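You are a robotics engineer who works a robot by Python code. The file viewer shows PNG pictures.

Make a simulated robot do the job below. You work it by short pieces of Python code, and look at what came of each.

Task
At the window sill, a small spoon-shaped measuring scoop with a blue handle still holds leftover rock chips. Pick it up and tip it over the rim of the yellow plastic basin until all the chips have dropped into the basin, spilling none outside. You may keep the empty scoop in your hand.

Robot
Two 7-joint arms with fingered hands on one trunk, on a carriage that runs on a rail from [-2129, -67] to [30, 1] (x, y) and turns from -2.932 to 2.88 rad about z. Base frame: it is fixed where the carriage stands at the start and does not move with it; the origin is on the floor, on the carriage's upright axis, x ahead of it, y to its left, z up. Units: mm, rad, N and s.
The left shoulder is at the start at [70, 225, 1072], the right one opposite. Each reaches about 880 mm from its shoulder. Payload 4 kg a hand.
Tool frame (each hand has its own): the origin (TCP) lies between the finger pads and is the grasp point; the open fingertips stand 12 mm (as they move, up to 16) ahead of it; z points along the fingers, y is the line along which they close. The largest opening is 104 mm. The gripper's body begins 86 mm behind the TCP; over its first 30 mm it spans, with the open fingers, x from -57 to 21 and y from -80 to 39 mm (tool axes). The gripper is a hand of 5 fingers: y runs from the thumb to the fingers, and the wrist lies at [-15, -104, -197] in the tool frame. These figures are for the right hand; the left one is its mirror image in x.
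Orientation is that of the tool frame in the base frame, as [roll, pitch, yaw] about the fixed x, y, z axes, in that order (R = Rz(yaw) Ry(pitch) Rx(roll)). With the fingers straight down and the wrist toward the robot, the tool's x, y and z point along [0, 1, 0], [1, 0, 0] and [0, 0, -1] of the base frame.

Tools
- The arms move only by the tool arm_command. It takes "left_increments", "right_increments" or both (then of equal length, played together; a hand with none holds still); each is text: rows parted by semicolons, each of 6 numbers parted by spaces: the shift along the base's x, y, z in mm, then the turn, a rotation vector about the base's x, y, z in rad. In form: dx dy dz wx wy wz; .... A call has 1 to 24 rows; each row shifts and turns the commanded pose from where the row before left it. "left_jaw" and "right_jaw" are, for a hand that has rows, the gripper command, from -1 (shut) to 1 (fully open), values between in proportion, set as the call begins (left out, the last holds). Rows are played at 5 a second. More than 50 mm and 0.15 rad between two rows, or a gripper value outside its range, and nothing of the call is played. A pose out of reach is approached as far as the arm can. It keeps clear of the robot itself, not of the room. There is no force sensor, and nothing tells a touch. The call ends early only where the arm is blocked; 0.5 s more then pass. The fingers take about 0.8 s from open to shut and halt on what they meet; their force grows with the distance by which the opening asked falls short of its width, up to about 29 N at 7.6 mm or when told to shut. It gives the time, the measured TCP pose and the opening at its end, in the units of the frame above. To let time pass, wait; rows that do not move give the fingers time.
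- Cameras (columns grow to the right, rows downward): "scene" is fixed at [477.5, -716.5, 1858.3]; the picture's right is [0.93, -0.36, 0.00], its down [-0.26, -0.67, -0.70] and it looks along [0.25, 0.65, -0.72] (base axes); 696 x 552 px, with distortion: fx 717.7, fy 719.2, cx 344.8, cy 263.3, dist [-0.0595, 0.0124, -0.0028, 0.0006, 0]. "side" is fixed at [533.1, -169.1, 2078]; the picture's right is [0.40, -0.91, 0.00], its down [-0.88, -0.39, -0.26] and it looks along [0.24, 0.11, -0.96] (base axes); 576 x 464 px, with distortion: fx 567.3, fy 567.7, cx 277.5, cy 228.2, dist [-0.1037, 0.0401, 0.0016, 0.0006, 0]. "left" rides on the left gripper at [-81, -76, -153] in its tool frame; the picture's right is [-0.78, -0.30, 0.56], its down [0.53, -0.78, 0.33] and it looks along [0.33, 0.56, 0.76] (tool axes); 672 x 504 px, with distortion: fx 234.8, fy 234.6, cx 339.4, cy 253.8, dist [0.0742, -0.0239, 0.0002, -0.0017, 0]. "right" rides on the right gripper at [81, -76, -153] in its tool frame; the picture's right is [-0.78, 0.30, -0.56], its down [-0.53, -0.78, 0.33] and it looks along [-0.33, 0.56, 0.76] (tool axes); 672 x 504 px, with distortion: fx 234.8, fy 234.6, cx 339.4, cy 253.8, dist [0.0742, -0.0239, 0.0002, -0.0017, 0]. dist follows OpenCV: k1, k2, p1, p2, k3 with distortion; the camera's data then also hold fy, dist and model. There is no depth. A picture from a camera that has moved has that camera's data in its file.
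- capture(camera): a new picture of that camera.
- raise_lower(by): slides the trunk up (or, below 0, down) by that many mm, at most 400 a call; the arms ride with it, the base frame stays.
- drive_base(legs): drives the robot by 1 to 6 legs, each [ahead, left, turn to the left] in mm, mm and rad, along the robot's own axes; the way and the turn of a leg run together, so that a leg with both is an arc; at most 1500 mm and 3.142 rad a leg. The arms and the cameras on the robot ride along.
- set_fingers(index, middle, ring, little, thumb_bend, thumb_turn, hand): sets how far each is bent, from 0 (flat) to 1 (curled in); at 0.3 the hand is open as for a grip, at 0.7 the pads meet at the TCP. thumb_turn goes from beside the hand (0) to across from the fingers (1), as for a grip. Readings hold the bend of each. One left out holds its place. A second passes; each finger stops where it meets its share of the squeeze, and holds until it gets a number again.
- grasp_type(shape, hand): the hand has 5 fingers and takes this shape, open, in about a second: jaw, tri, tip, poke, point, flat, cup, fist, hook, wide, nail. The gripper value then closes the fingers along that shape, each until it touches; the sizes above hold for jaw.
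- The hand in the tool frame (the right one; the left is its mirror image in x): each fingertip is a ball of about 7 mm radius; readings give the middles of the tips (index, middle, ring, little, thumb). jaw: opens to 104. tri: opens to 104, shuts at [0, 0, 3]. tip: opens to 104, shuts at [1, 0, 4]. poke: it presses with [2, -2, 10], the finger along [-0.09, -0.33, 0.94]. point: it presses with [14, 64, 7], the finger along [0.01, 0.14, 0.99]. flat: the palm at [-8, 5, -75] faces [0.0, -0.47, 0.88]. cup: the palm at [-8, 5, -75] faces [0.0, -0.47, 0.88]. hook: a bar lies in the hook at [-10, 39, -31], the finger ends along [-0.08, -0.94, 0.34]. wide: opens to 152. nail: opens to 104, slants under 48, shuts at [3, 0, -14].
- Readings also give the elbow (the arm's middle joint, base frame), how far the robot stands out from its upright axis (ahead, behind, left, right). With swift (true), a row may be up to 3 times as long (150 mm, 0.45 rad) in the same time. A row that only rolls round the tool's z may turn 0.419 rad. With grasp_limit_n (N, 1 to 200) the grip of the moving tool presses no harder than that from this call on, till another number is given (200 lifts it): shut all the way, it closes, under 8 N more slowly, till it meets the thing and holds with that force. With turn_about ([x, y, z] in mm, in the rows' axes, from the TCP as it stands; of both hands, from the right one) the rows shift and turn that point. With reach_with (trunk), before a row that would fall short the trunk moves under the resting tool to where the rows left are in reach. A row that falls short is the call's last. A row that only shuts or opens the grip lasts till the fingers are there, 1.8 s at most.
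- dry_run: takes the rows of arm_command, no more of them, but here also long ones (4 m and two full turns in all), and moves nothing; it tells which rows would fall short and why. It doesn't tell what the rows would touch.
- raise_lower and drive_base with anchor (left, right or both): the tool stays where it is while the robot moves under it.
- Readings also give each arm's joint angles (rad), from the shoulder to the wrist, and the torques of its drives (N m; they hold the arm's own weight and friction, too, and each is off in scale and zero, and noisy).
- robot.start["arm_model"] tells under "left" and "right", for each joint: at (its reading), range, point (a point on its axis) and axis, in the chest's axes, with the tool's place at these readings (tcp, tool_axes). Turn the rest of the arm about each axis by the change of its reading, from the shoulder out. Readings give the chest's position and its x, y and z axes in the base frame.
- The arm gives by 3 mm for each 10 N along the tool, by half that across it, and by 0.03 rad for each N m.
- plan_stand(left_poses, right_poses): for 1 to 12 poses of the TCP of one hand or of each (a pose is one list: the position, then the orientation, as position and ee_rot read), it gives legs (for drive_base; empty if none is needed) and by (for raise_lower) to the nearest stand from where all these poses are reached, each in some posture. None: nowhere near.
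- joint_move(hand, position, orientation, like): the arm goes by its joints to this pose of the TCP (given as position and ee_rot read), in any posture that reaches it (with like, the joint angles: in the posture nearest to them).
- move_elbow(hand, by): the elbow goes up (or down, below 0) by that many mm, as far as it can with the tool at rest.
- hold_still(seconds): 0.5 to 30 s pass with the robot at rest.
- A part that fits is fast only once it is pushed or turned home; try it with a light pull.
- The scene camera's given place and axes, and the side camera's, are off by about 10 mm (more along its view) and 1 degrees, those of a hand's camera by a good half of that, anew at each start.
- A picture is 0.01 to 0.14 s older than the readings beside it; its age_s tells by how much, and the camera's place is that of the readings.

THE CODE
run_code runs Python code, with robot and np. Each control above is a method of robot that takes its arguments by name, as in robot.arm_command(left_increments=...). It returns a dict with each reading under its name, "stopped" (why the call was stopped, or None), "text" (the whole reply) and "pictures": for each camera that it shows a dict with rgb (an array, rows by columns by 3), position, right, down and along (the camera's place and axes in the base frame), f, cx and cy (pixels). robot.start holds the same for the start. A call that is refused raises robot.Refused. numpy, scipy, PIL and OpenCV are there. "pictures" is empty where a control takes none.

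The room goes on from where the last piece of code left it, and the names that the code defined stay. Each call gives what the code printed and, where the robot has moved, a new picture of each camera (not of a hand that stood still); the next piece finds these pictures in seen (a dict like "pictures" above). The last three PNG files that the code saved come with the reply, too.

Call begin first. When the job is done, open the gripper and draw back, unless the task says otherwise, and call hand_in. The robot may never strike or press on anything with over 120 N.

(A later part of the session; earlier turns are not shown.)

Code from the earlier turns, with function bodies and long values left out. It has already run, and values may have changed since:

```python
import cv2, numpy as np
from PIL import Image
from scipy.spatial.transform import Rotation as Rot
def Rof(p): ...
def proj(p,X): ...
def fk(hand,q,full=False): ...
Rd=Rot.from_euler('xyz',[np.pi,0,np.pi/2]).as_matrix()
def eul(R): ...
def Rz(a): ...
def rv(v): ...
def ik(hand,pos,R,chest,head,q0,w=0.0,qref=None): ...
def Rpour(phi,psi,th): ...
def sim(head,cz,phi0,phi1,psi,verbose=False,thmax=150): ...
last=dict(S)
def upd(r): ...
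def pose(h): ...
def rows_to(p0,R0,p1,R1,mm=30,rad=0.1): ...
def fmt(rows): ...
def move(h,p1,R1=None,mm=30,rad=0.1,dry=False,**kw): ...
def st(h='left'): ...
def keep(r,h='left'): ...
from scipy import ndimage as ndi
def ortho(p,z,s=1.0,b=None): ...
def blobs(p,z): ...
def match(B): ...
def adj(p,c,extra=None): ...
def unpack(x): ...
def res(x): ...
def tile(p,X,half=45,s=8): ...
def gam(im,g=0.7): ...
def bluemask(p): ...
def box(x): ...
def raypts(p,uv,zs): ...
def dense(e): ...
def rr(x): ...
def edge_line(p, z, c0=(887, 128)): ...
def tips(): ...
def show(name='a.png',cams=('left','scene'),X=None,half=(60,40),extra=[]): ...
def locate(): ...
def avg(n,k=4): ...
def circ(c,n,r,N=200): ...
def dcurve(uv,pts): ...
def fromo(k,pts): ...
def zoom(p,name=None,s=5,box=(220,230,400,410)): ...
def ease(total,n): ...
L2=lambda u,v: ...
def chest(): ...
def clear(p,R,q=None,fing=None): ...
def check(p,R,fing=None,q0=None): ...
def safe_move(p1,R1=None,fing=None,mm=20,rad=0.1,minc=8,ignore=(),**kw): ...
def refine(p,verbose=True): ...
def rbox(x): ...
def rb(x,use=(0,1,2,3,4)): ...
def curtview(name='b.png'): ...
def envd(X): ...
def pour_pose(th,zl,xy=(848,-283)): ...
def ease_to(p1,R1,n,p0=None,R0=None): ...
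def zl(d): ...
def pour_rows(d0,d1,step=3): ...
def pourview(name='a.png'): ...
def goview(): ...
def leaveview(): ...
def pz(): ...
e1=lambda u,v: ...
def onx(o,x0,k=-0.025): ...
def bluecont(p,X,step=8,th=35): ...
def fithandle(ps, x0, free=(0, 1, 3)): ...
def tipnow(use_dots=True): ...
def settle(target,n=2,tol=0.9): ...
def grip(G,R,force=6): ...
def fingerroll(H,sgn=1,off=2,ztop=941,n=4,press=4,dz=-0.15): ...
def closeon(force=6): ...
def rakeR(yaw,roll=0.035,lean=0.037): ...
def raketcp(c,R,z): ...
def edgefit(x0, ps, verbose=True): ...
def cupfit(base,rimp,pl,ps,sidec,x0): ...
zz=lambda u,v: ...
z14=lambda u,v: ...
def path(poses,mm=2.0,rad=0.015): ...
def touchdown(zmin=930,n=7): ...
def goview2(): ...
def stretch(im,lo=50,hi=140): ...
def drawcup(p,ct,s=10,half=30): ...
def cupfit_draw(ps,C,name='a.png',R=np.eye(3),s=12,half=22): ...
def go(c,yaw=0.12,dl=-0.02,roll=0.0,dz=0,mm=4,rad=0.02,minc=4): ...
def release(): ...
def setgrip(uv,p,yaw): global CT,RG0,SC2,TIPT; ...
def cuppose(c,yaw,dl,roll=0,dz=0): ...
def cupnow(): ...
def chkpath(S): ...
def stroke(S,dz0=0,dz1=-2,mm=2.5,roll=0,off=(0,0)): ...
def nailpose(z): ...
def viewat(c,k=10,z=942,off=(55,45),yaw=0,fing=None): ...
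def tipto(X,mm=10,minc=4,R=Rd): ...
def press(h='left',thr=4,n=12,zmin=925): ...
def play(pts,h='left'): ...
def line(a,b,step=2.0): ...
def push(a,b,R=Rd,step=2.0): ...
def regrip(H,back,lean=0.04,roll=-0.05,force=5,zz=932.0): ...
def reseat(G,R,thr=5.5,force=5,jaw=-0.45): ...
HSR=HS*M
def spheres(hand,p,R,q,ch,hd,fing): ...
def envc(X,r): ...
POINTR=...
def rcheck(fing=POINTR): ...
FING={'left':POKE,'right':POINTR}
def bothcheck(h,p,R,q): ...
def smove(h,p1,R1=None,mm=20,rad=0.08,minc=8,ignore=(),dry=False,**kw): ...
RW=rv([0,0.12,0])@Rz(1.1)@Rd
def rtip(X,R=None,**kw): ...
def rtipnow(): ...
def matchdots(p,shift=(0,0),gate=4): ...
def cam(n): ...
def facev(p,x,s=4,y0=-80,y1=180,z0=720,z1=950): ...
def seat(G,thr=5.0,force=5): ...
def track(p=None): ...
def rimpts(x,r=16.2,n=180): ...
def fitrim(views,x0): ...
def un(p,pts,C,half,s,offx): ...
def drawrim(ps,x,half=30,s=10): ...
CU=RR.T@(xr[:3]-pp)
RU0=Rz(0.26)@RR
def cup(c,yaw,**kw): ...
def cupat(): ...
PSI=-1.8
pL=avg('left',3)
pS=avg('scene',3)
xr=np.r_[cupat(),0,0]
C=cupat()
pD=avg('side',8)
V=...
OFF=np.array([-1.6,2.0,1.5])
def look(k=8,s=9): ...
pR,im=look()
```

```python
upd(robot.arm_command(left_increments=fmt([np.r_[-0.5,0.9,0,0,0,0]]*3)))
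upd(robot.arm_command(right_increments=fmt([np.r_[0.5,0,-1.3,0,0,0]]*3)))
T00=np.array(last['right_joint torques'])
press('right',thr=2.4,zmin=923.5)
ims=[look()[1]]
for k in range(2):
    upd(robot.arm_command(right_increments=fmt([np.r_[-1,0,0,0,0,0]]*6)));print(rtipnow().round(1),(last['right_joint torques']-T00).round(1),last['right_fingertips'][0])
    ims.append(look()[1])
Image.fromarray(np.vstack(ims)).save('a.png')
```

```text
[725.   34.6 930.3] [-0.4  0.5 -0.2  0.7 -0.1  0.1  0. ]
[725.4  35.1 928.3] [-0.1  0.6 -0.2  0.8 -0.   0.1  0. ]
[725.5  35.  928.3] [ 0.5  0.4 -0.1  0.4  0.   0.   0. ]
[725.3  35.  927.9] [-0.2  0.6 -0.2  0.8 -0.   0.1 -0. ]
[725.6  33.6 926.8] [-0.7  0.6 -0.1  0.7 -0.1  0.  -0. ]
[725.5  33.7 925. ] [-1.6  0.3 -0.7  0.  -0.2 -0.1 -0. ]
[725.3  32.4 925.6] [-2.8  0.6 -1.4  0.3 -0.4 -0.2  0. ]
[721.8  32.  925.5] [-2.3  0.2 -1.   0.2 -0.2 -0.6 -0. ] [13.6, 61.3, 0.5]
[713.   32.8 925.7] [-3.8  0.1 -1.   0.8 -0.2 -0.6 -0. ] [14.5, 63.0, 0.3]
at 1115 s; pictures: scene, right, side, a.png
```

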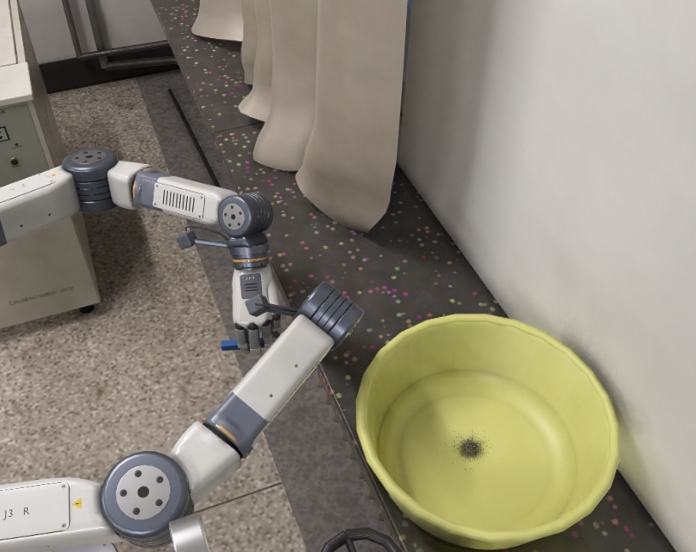

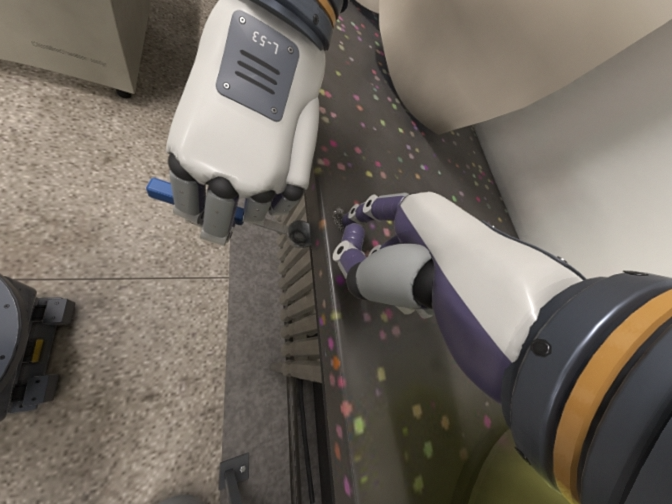

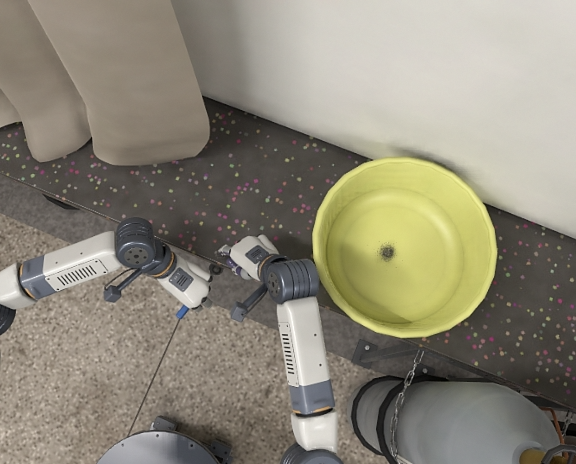

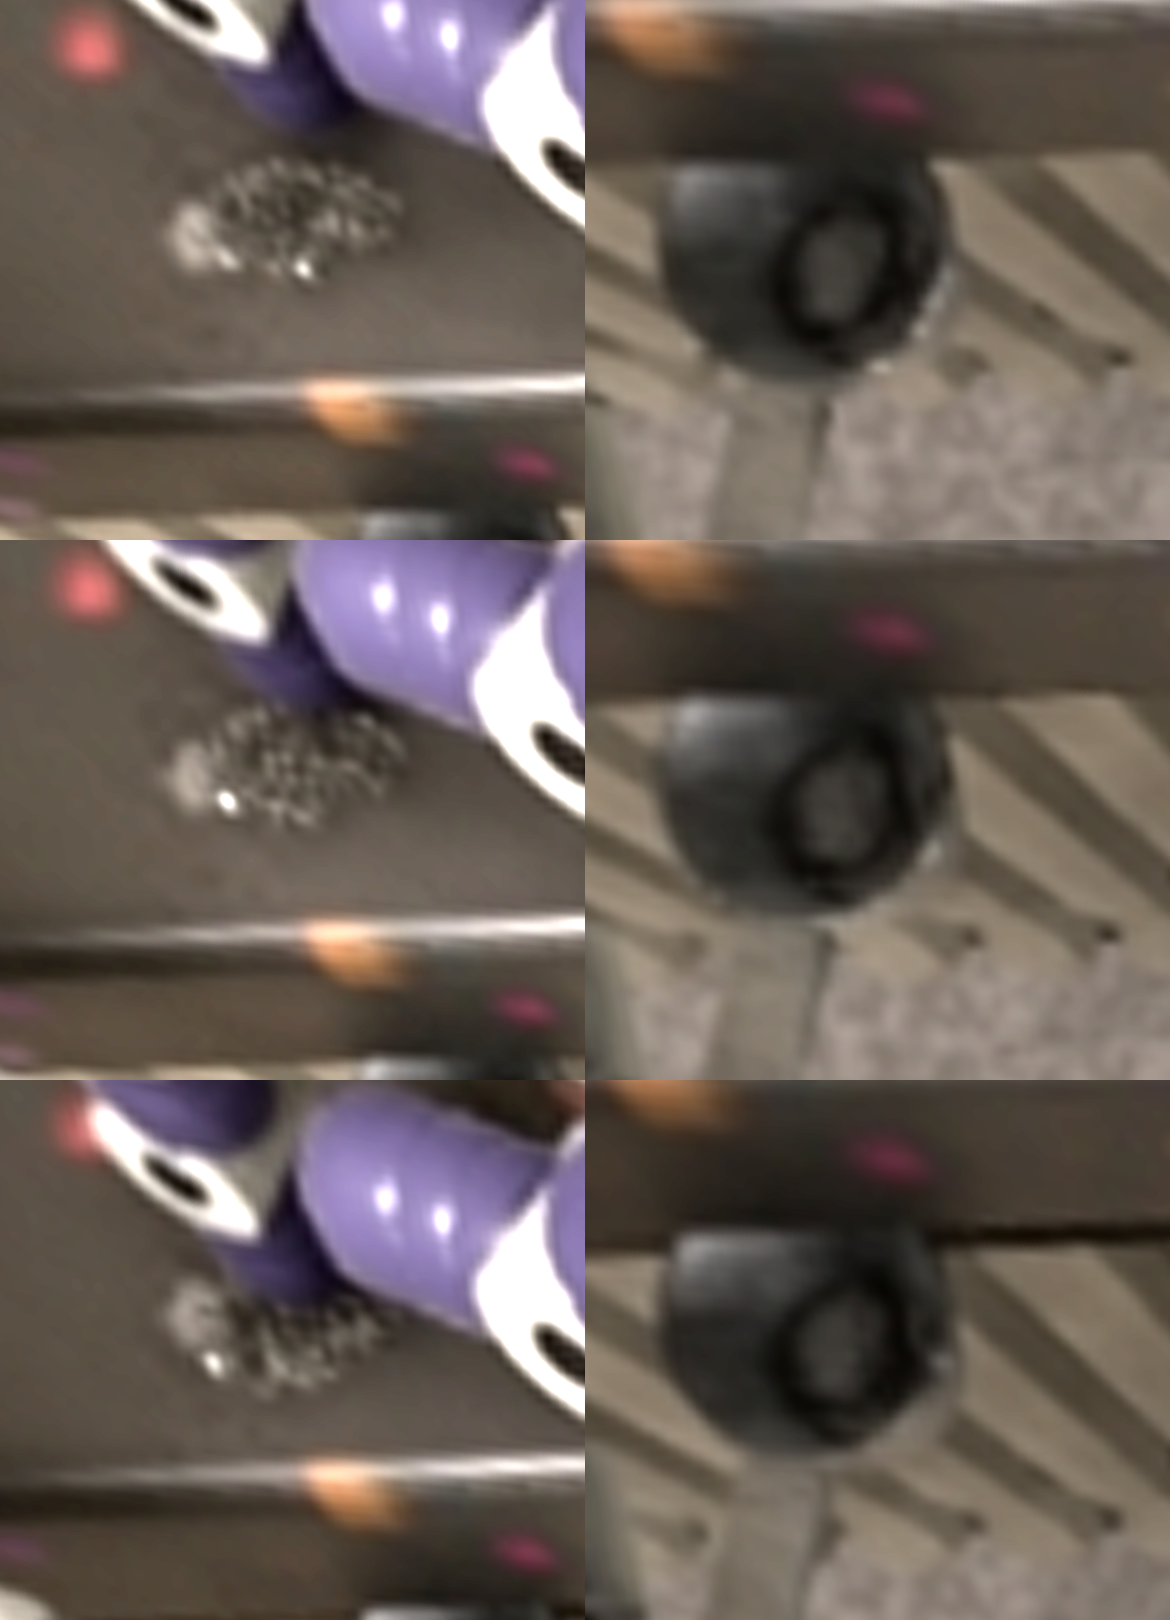

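```python
ims=[]
for k in range(3):
    upd(robot.arm_command(right_increments=fmt([np.r_[-0.6,0.15,0,0,0,0]]*5)));print(rtipnow().round(1),(last['right_joint torques']-T00).round(1),last['right_fingertips'][0],last['left_grip_width'])
    ims.append(look()[1])
Image.fromarray(np.vstack(ims)).save('a.png')
```

```text
[712.9  33.9 923.9] [-4.   0.2 -1.5  0.6 -0.2 -0.8 -0. ] [12.9, 62.3, 0.5] 11.6
[707.7  32.5 926.2] [-2.6  0.2 -0.8 -0.1 -0.2 -0.7 -0. ] [14.4, 62.3, -0.2] 12.6
[706.   33.7 925.3] [-4.1 -0.  -1.1  0.7 -0.2 -0.5 -0. ] [13.3, 62.1, -0.2] 11.4
at 1124 s; pictures: scene, right, side, a.png
```

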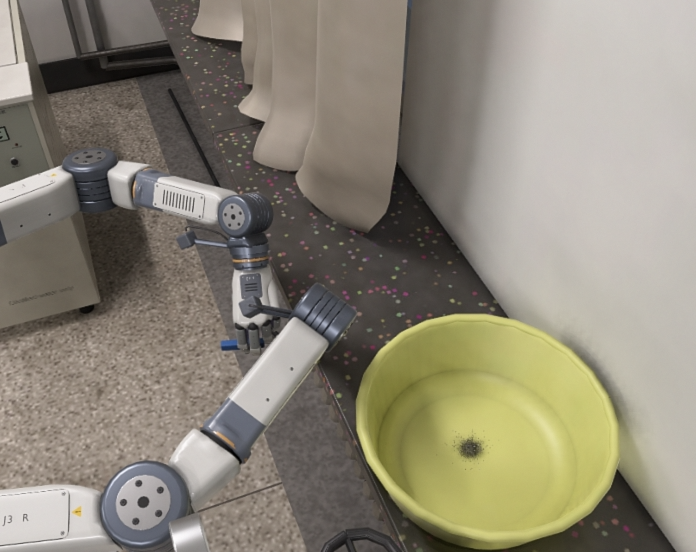

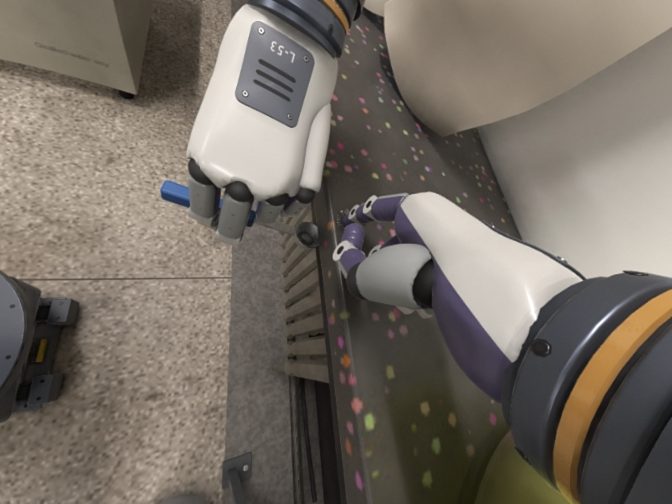

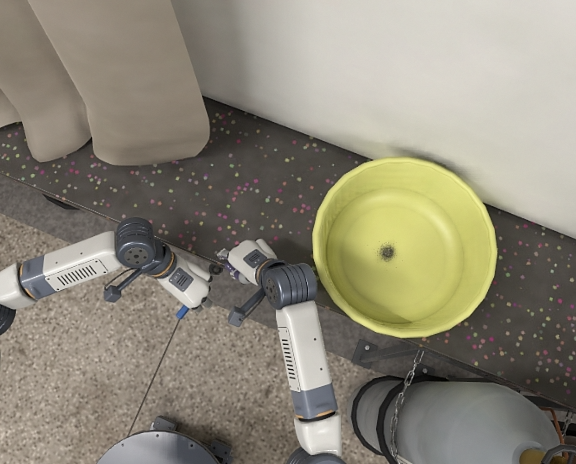

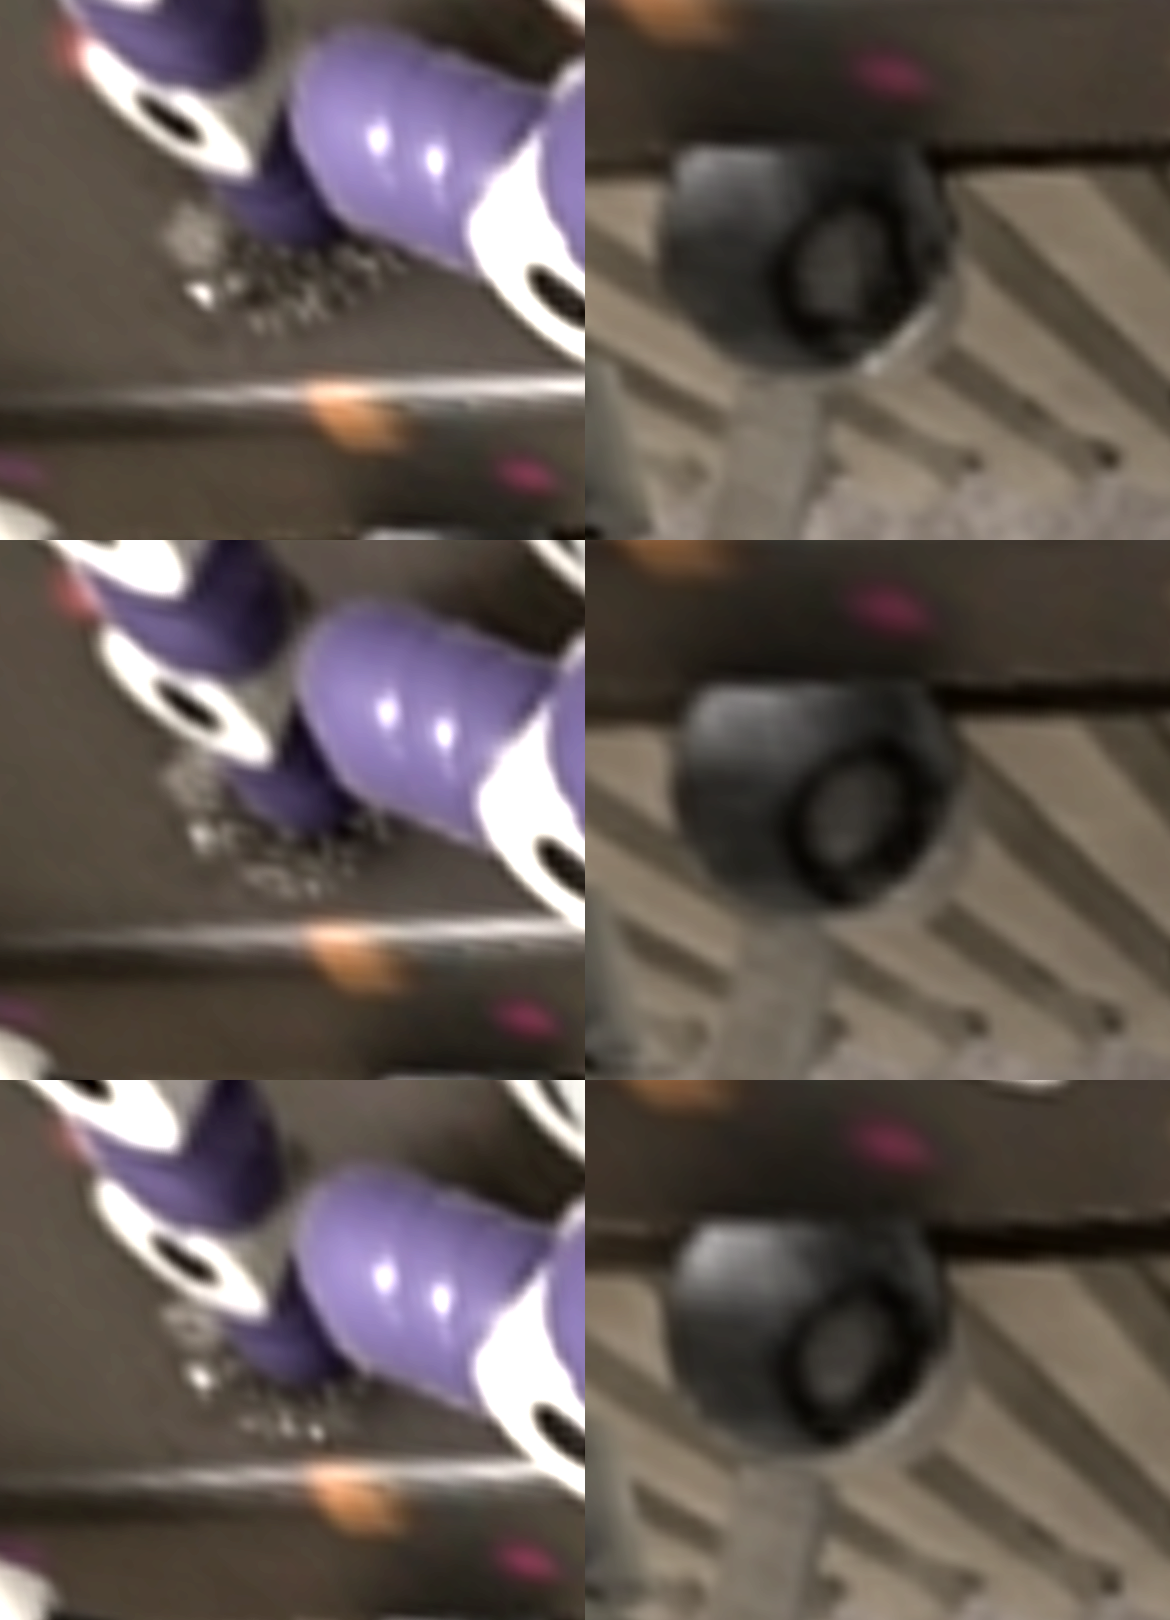

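```python
ims=[]
for k in range(3):
    upd(robot.arm_command(right_increments=fmt([np.r_[-0.5,0.05,0,0,0,0]]*5)));print(rtipnow().round(1),(last['right_joint torques']-T00).round(1),last['right_fingertips'][0],last['left_grip_width'])
    ims.append(look()[1])
Image.fromarray(np.vstack(ims)).save('a.png')
```

```text
[702.8  34.6 925.5] [-2.4  0.1 -0.7  0.6 -0.2 -0.5  0. ] [13.3, 62.1, -0.2] 10.4
[700.8  35.2 925.6] [-4.1 -0.6 -0.6  0.5 -0.2 -0.4  0. ] [13.3, 61.9, 0.1] 10.4
[696.1  35.3 924.5] [-4.1  0.2 -0.9  0.1 -0.2 -0.7 -0. ] [14.5, 61.2, 0.5] 10.8
at 1132 s; pictures: scene, right, side, a.png
```

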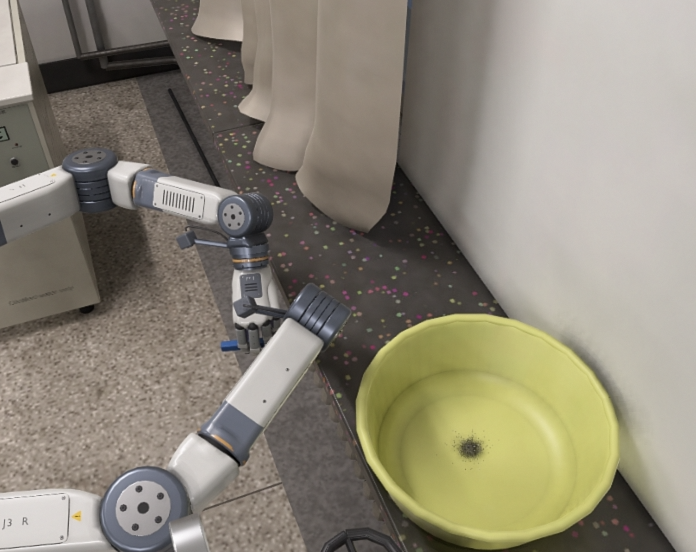

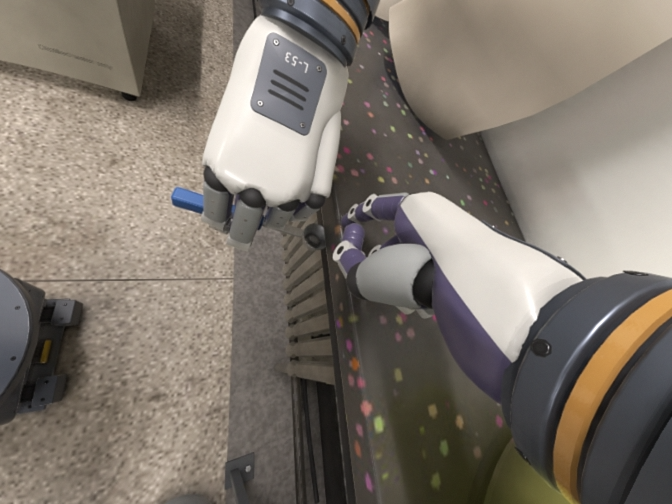

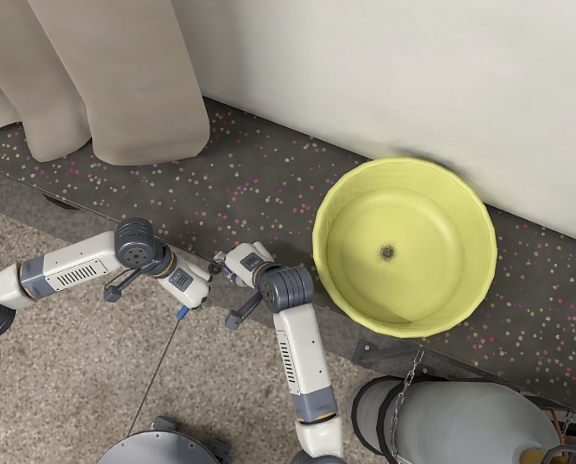

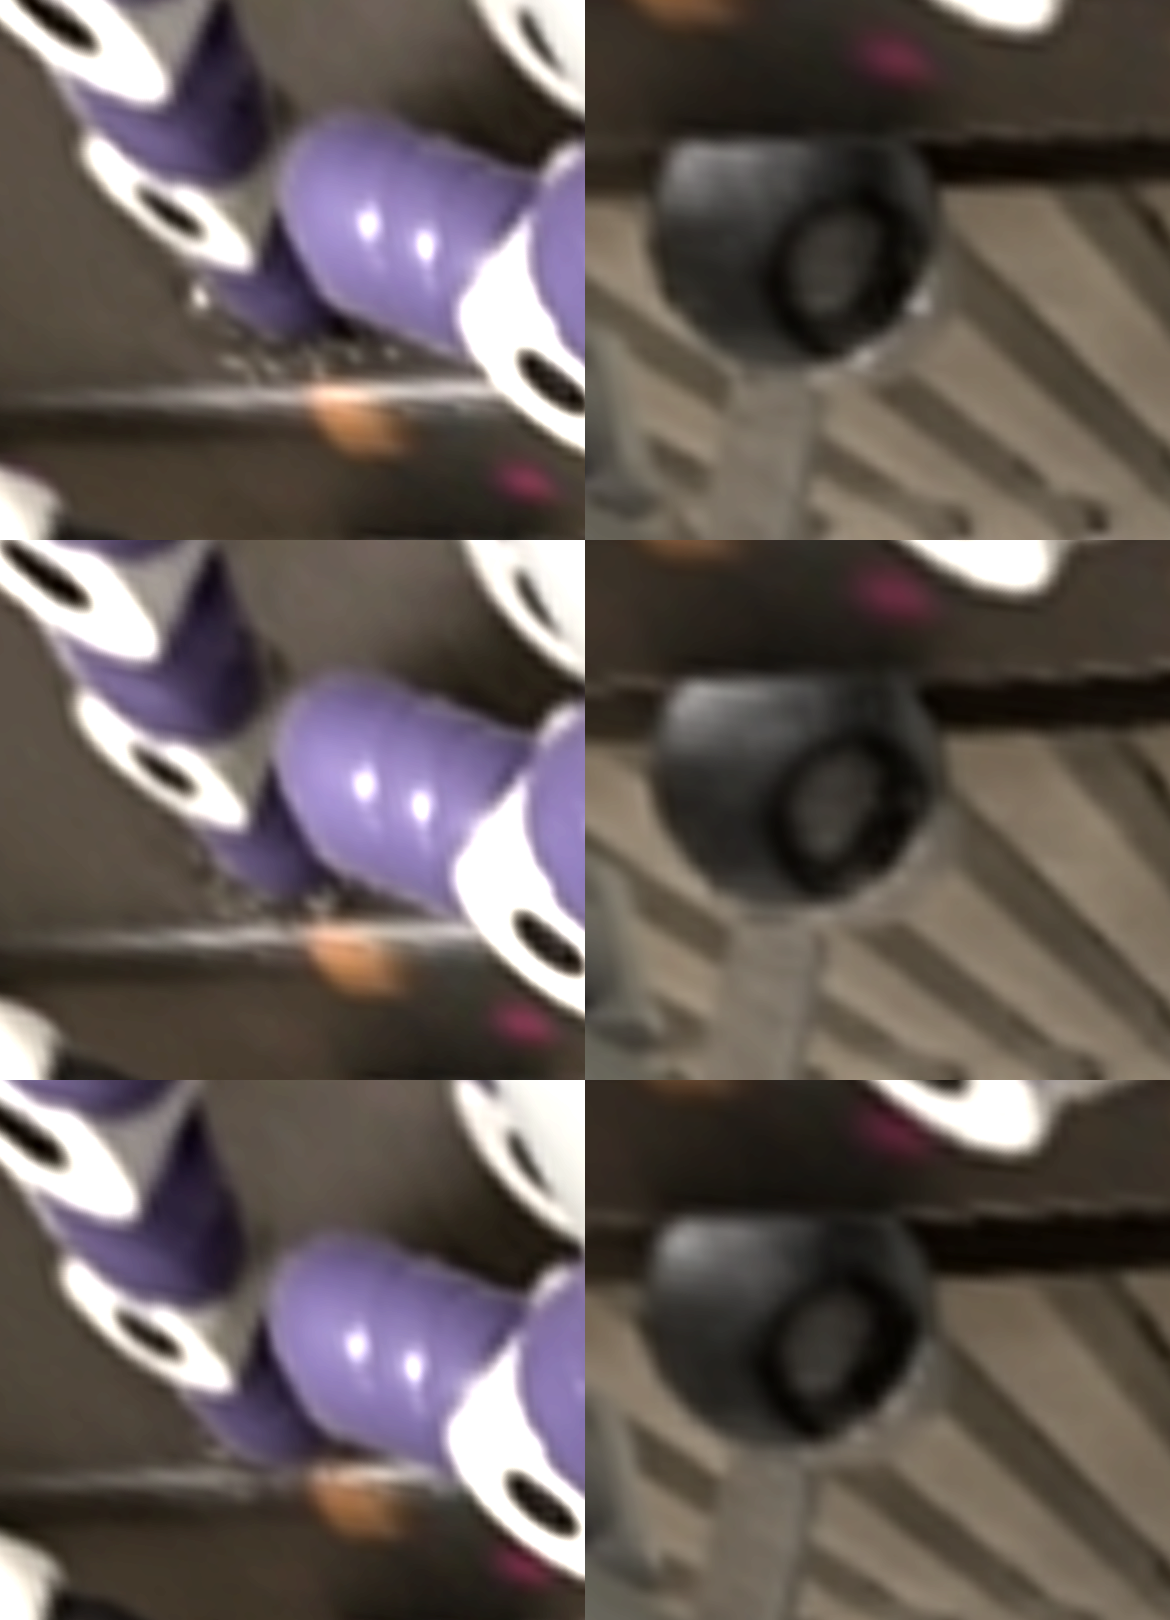

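```python
pR=refine(avg('right',20),False);pD=avg('side',20);pL=avg('left',12)
a=stretch(tile(pR,[690,37,905],32,14)[0],10,130);b=stretch(tile(pD,[690,37,905],20,22)[0],10,140)
Image.fromarray(np.hstack([a[:528],b[:528]])).save('a.png')
Image.fromarray(stretch(cv2.resize(pL['rgb'][325:375,255:315],None,fx=14,fy=14,interpolation=cv2.INTER_CUBIC),10,170)).save('b.png')
```

```text
at 1137 s; pictures: a.png, b.png
```

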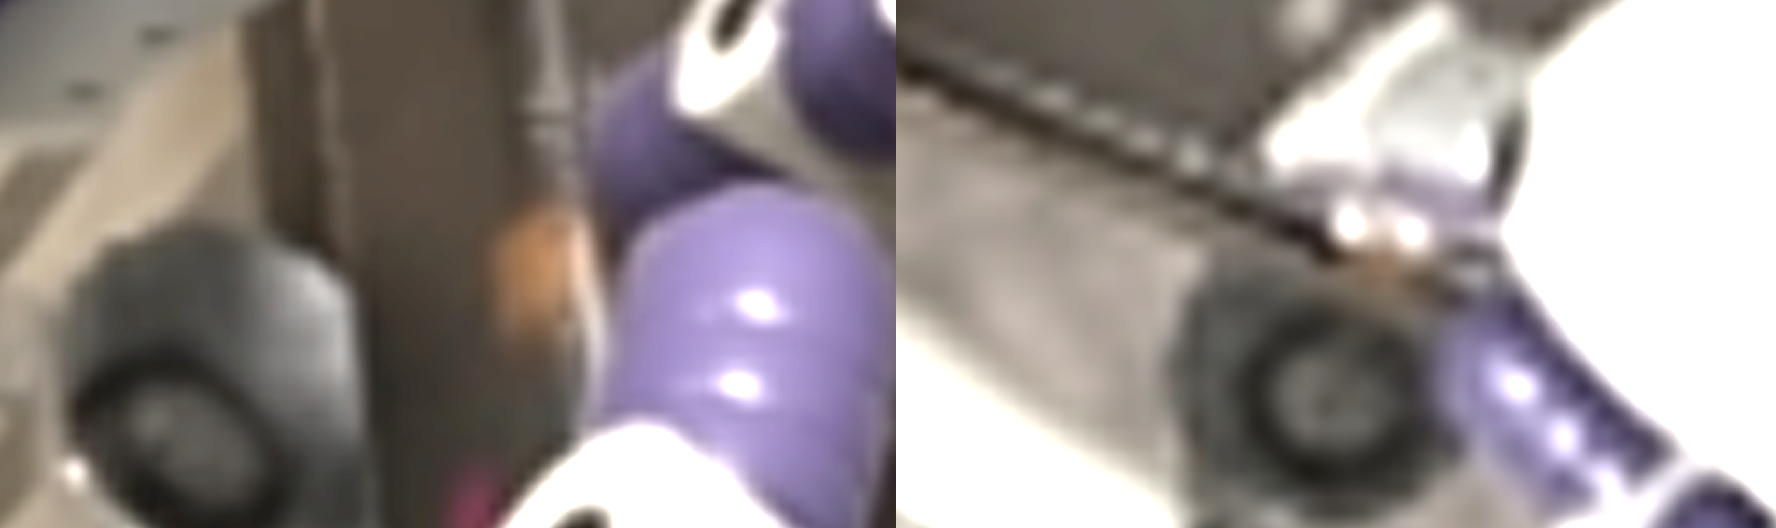

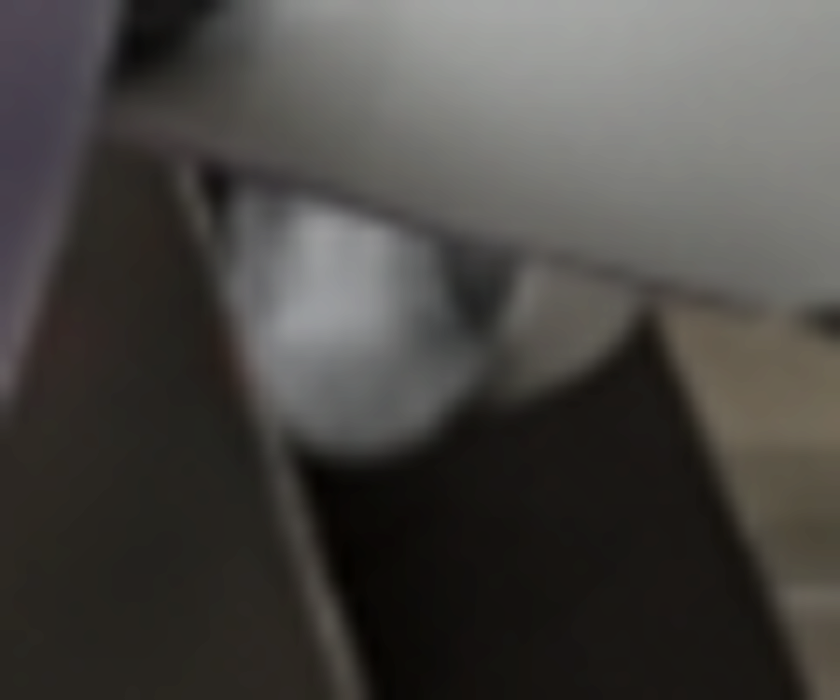

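```python
upd(robot.arm_command(right_increments=fmt([np.r_[1,0,0.3,0,0,0]]*2+[np.r_[0.5,0,3,0,0,0]]*3+[np.r_[7,0,1,0,0,0]]*5)))
pR,im=look(14)
cup(np.array([658,37,880])-OFF,PSI,mm=4);cup(np.array([655,10,935])-OFF,PSI,mm=8);track()
pR2=avg('right',12);pD=avg('side',12);C=cupat()
b=np.hstack([stretch(tile(pR2,C,30,10)[0],10,200),stretch(tile(pD,C,15,20)[0],10,200)])
Image.fromarray(im).save('a.png');Image.fromarray(b).save('b.png')
```

```text
t 1145.1 z 931.3 w 10.9 blue [ 376.2  279.3 1803.7  400.3  265.6  533.7] [ 13.4  12.7 -12.1]
at 1145 s; pictures: scene, right, left, side, a.png, b.png
```

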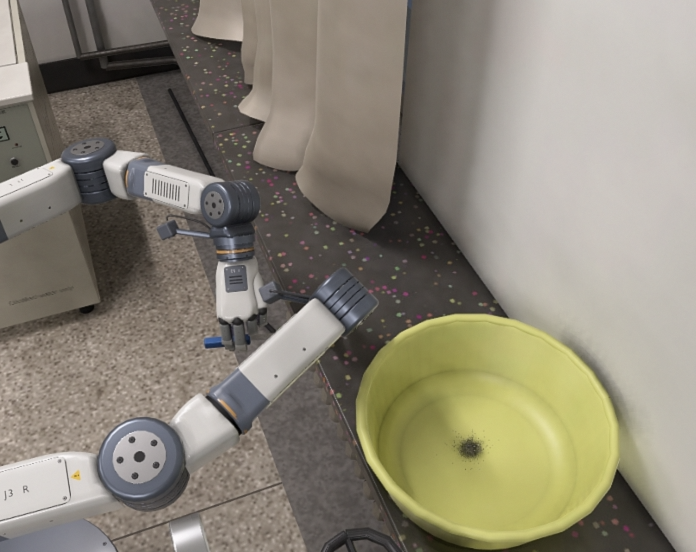

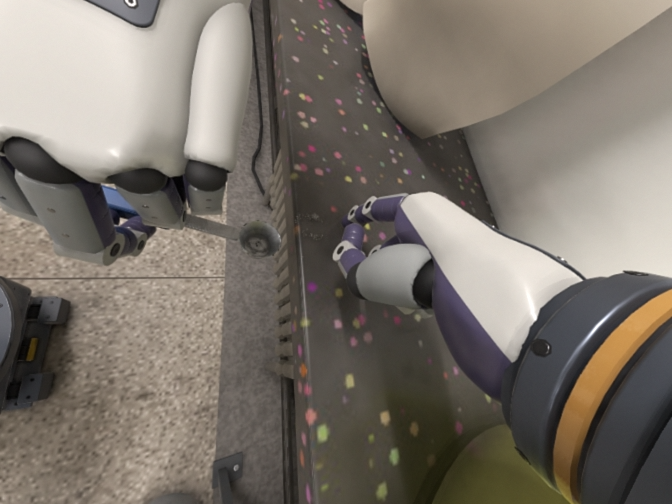

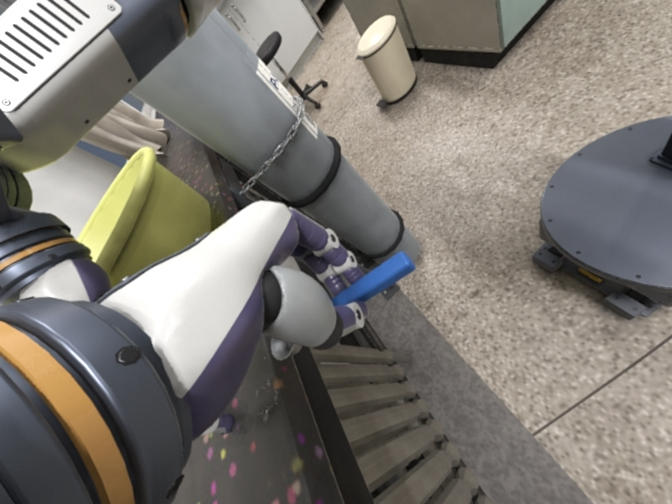

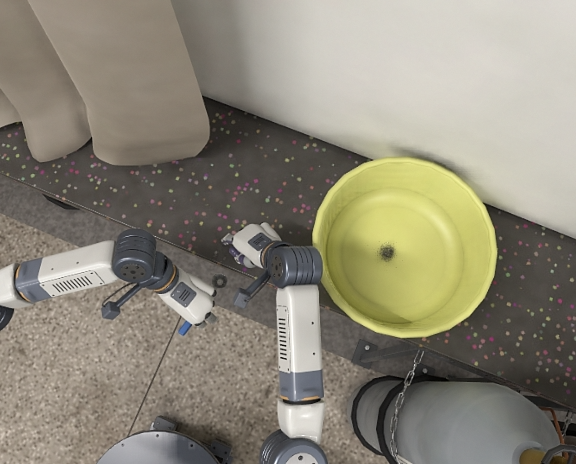

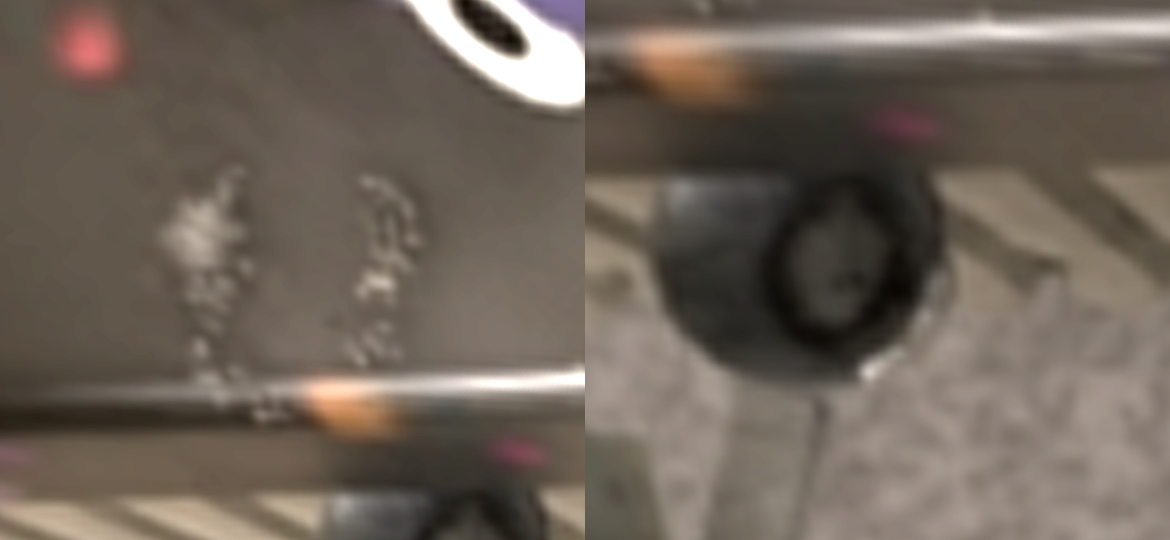

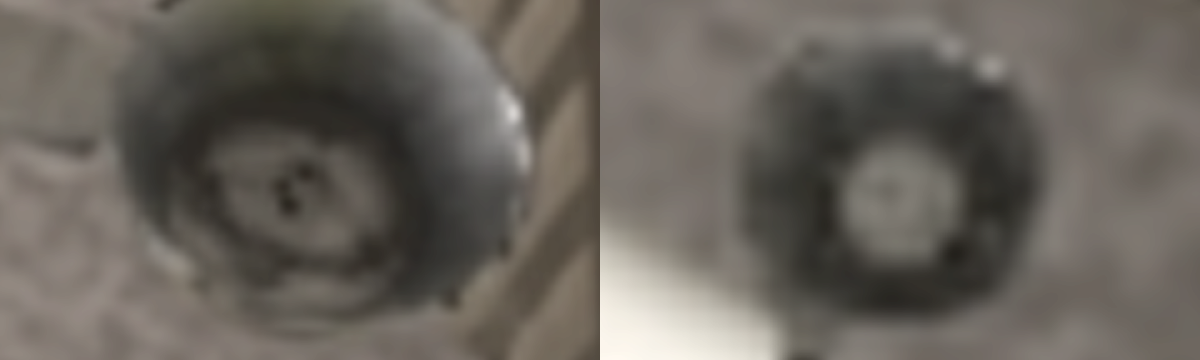

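```python
camT=np.array([81,-76,-153.]);lookT=np.array([-0.33,0.56,0.76]);downT=np.array([-0.53,-0.78,0.33]);rightT=np.array([-0.78,0.30,-0.56])
ch,hd=chest();rng=np.random.default_rng(0);best=[]
qLn=np.array(last['left_joint angles']);qRn=np.array(last['right_joint angles'])
for cpos in ([660,20,960],[660,40,1000],[655,37,900]):
  for psi in (-1.8,-2.1):
    R=Rz(psi)@RU0;p=np.array(cpos,float)-R@CU;ql,e=ik('left',p,R,ch,hd,qLn);XL,rL,_=spheres('left',p,R,ql,ch,hd,FING['left'])
    cand=[]
    for k in range(6000):
        d=rng.normal(size=3)*[.35,.35,0]+[0.2,0,1];d/=np.linalg.norm(d);dist=rng.uniform(70,130);cp=cpos+d*dist
        R2=rv(rng.normal(size=3)*[.3,.3,0])@Rz(rng.uniform(0.2,1.6))@Rd;p2=cp-R2@camT
        v=R2.T@-d;u_,v_=v@rightT/(v@lookT),v@downT/(v@lookT)
        if v@lookT<0.3 or abs(u_)>1.15 or abs(v_)>0.85 or d[2]<0.85: continue
        S_=np.vstack([HSR,POINTR]);X=S_[:,:3]@R2.T+p2;r=S_[:,3]
        lr=(np.linalg.norm(X[:,None]-XL[None],axis=2)-r[:,None]-rL[None]).min()
        if lr<14 or min(envc(X,r).values())<15: continue
        Xa=np.vstack([XL,X[:15],X[17:]]);ra=np.r_[rL,r[:15],r[17:]];t=np.clip((Xa-cpos)@d,0,dist-20)
        if (np.linalg.norm(Xa-cpos-t[:,None]*d,axis=1)-ra).min()<10: continue
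        cand.append((dist*(v@lookT)**1.5,p2,R2,dist,d))
    cand.sort(key=lambda c:c[0]);n=0
    for c in cand[:25]:
        q2,e2=ik('right',c[1],c[2],ch,hd,qRn)
        if e2>1: continue
        X,r,_=spheres('right',c[1],c[2],q2,ch,hd,POINTR);lr=(np.linalg.norm(X[:,None]-XL[None],axis=2)-r[:,None]-rL[None]).min();ec=envc(X,r)
        if lr>14 and min(ec.values())>15:
            best.append((c[0],cpos,psi,c[1],c[2]));print(cpos,psi,'mm/px',round(c[0]/235,2),'dist',round(c[3]),c[4].round(2),c[1].round(0),Rot.from_matrix(c[2]@RW.T).as_rotvec().round(2),round(lr),ec);n+=1
            if n>1: break
```

```text
[660, 20, 960] -1.8 mm/px 0.27 dist 128 [-0.03 -0.39  0.92] [802. -60. 961.] [-0.35 -0.4  -0.09] 28 {'sill': 16, 'wall': 183, 'curt': 157, 'basin': 47, 'cyl': 166, 'reg': 184}
[660, 20, 960] -1.8 mm/px 0.27 dist 125 [-0.1  -0.44  0.89] [813.  -1. 985.] [-0.12 -0.63  0.15] 24 {'sill': 53, 'wall': 188, 'curt': 109, 'basin': 69, 'cyl': 148, 'reg': 178}
[660, 20, 960] -2.1 mm/px 0.27 dist 124 [-0.02 -0.28  0.96] [784. -13. 938.] [ 0.42 -0.14 -0.86] 27 {'sill': 31, 'wall': 183, 'curt': 153, 'basin': 31, 'cyl': 97, 'reg': 206}
[660, 20, 960] -2.1 mm/px 0.28 dist 130 [-0.01 -0.2   0.98] [781. -38. 946.] [ 0.18 -0.21 -0.83] 25 {'sill': 30, 'wall': 187, 'curt': 172, 'basin': 24, 'cyl': 92, 'reg': 166}
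[660, 40, 1000] -1.8 mm/px 0.18 dist 98 [ 0.16 -0.26  0.95] [793.  29. 945.] [ 0.32 -0.09 -0.63] 18 {'sill': 32, 'wall': 178, 'curt': 99, 'basin': 42, 'cyl': 135, 'reg': 189}
[660, 40, 1000] -1.8 mm/px 0.24 dist 114 [ 0.23 -0.13  0.96] [786.  18. 950.] [ 0.11 -0.03 -0.59] 27 {'sill': 24, 'wall': 181, 'curt': 109, 'basin': 57, 'cyl': 182, 'reg': 208}
[660, 40, 1000] -2.1 mm/px 0.22 dist 88 [ 0.03 -0.4   0.92] [786.  63. 950.] [ 0.29 -0.19 -0.15] 17 {'sill': 38, 'wall': 183, 'curt': 73, 'basin': 37, 'cyl': 225, 'reg': 250}
[660, 40, 1000] -2.1 mm/px 0.23 dist 101 [ 0.14 -0.44  0.89] [788.  58. 952.] [ 0.42 -0.07 -0.32] 33 {'sill': 45, 'wall': 177, 'curt': 73, 'basin': 18, 'cyl': 190, 'reg': 231}
at 1145 s; pictures: none, as the robot has not moved
```

```python
RV2=rv([0.11,-0.03,-0.59])@RW
def rview():
    p,R=pose('right');smove('right',[max(p[0],735),p[1],965],R,mm=10,minc=5);smove('right',[786,10,962],RV2,mm=12,rad=0.07);smove('right',[786,10,945],RV2,mm=8)
cup([655,37,900],PSI,mm=8)
rview()
pR=refine(avg('right',12));print(pR['position'])
A=stretch(ortho(pR,920.7,14,(680,730,8,66)),20,140)
cup([655,45,950],PSI,mm=8);cup([660,40,990],PSI,mm=8,minc=12);track()
pR2=avg('right',12);C=cupat();u,v=proj(pR2,C)[0];print(u,v)
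B=stretch(ortho(pR2,C[2]-12,16,(C[0]-24,C[0]+24,C[1]-24,C[1]+24)),10,200)
Image.fromarray(A).save('a.png');Image.fromarray(B).save('b.png')
```

```text
refine 58 0.15 [-1.595  -0.7118 -0.8098  0.0022 -0.0007  0.0022]
[ 676.8671   11.0273 1106.159 ]
t 1155.0 z 987.5 w 10.9 blue [ 376.   279.6 1818.7  400.3  266.2  539.9] [ 13.4  12.7 -12.1]
98.67528345090173 359.84036505468674
at 1155 s; pictures: scene, right, left, side, a.png, b.png
```

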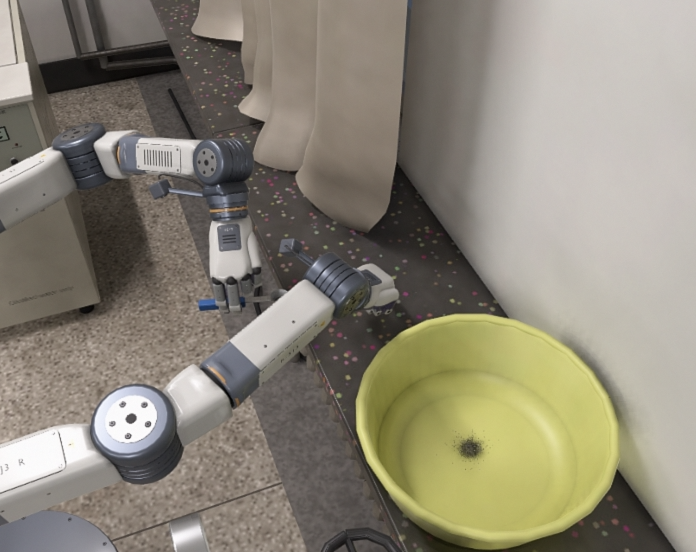

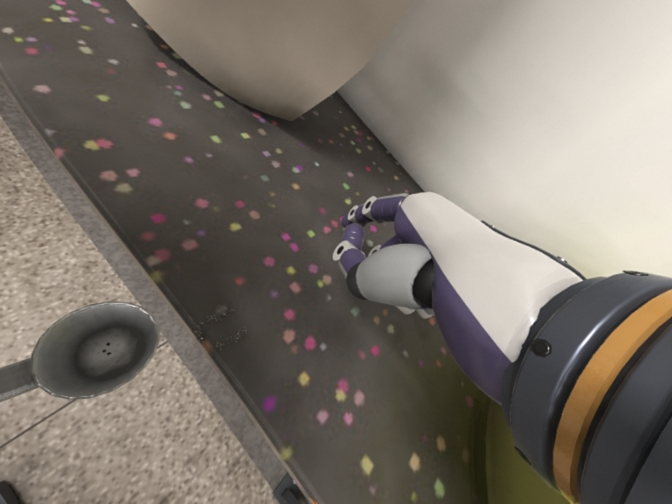

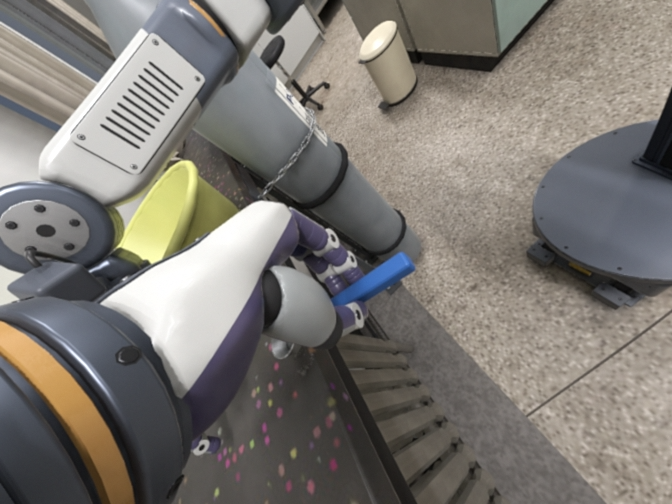

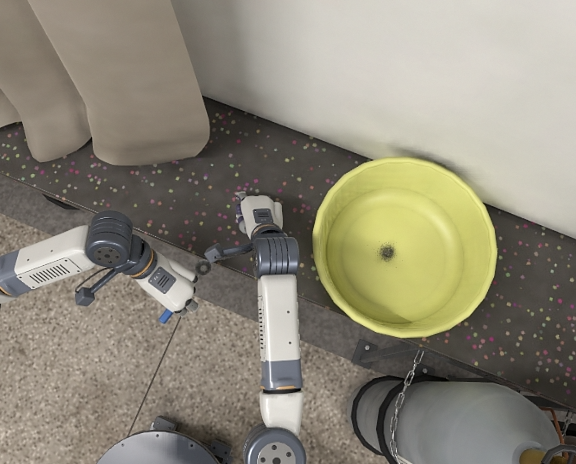

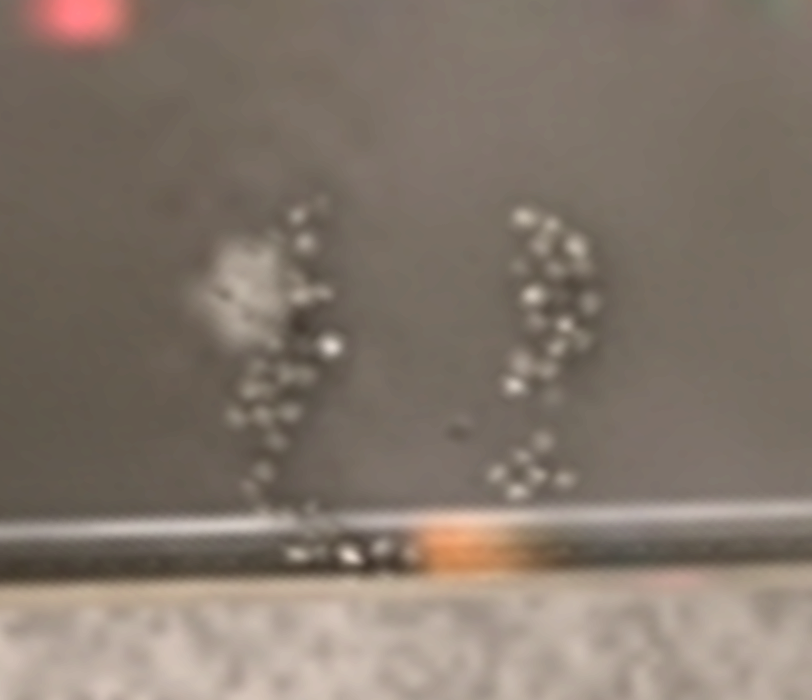

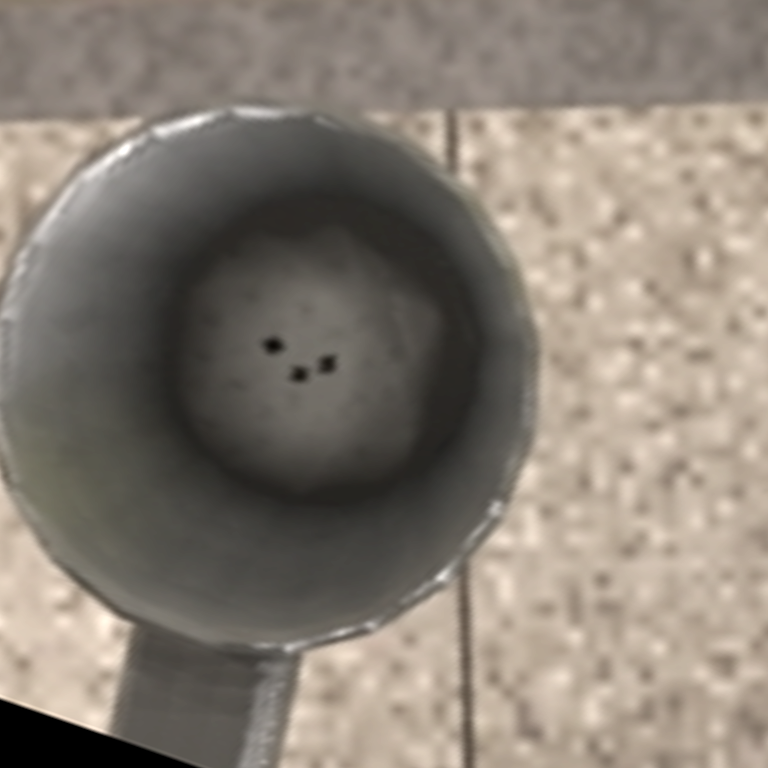

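```python
def cupview(s=16,k=16):
    p=avg('right',k);C=cupat();im=ortho(p,C[2]-13,s,(C[0]-14,C[0]+18,C[1]-12,C[1]+20)).astype(np.float32)
    g=im.mean(2);hp=g-ndi.gaussian_filter(g,16)
    return np.vstack([stretch(im,10,170),np.repeat(np.clip(128+hp*9,0,255).astype(np.uint8)[...,None],3,2)])
A=cupview()
C0=cupat();p0,R0=pose('left');axis=Rz(PSI)@np.array([1.,0,0])
Rt_=rv(axis*0.72)@R0;print(Rt_@[1,0,0])
smove('left',C0-Rt_@CU,Rt_,dry=True)
smove('left',C0-Rt_@CU,Rt_,mm=8,rad=0.05,minc=12);upd(robot.hold_still(seconds=1));track()
p=avg('right',8);B=cv2.resize(stretch(tile(p,cupat(),70,5)[0],10,200),(700,420))
smove('left',p0,R0,mm=8,rad=0.05,minc=12);track()
Image.fromarray(np.hstack([A,cupview()])).save('a.png');Image.fromarray(B).save('b.png')
```

```text
[ 0.7079 -0.1619  0.6875]
{'sill': 71, 'wall': 365, 'curt': 156, 'basin': 212, 'cyl': 430, 'reg': 506, 'LR': 41} 0.0 [ 1.27  0.95 -1.21  2.    1.43 -0.78 -0.95]
t 1159.5 z 936.2 w 10.9 blue [ 379.4  277.7 1271.8  399.4  267.   415.7] [ 13.4  12.7 -12.1]
t 1163.2 z 988.4 w 10.9 blue [ 376.   279.7 1825.9  400.3  266.3  542.8] [ 13.4  12.7 -12.1]
at 1163 s; pictures: scene, side, a.png, b.png
```

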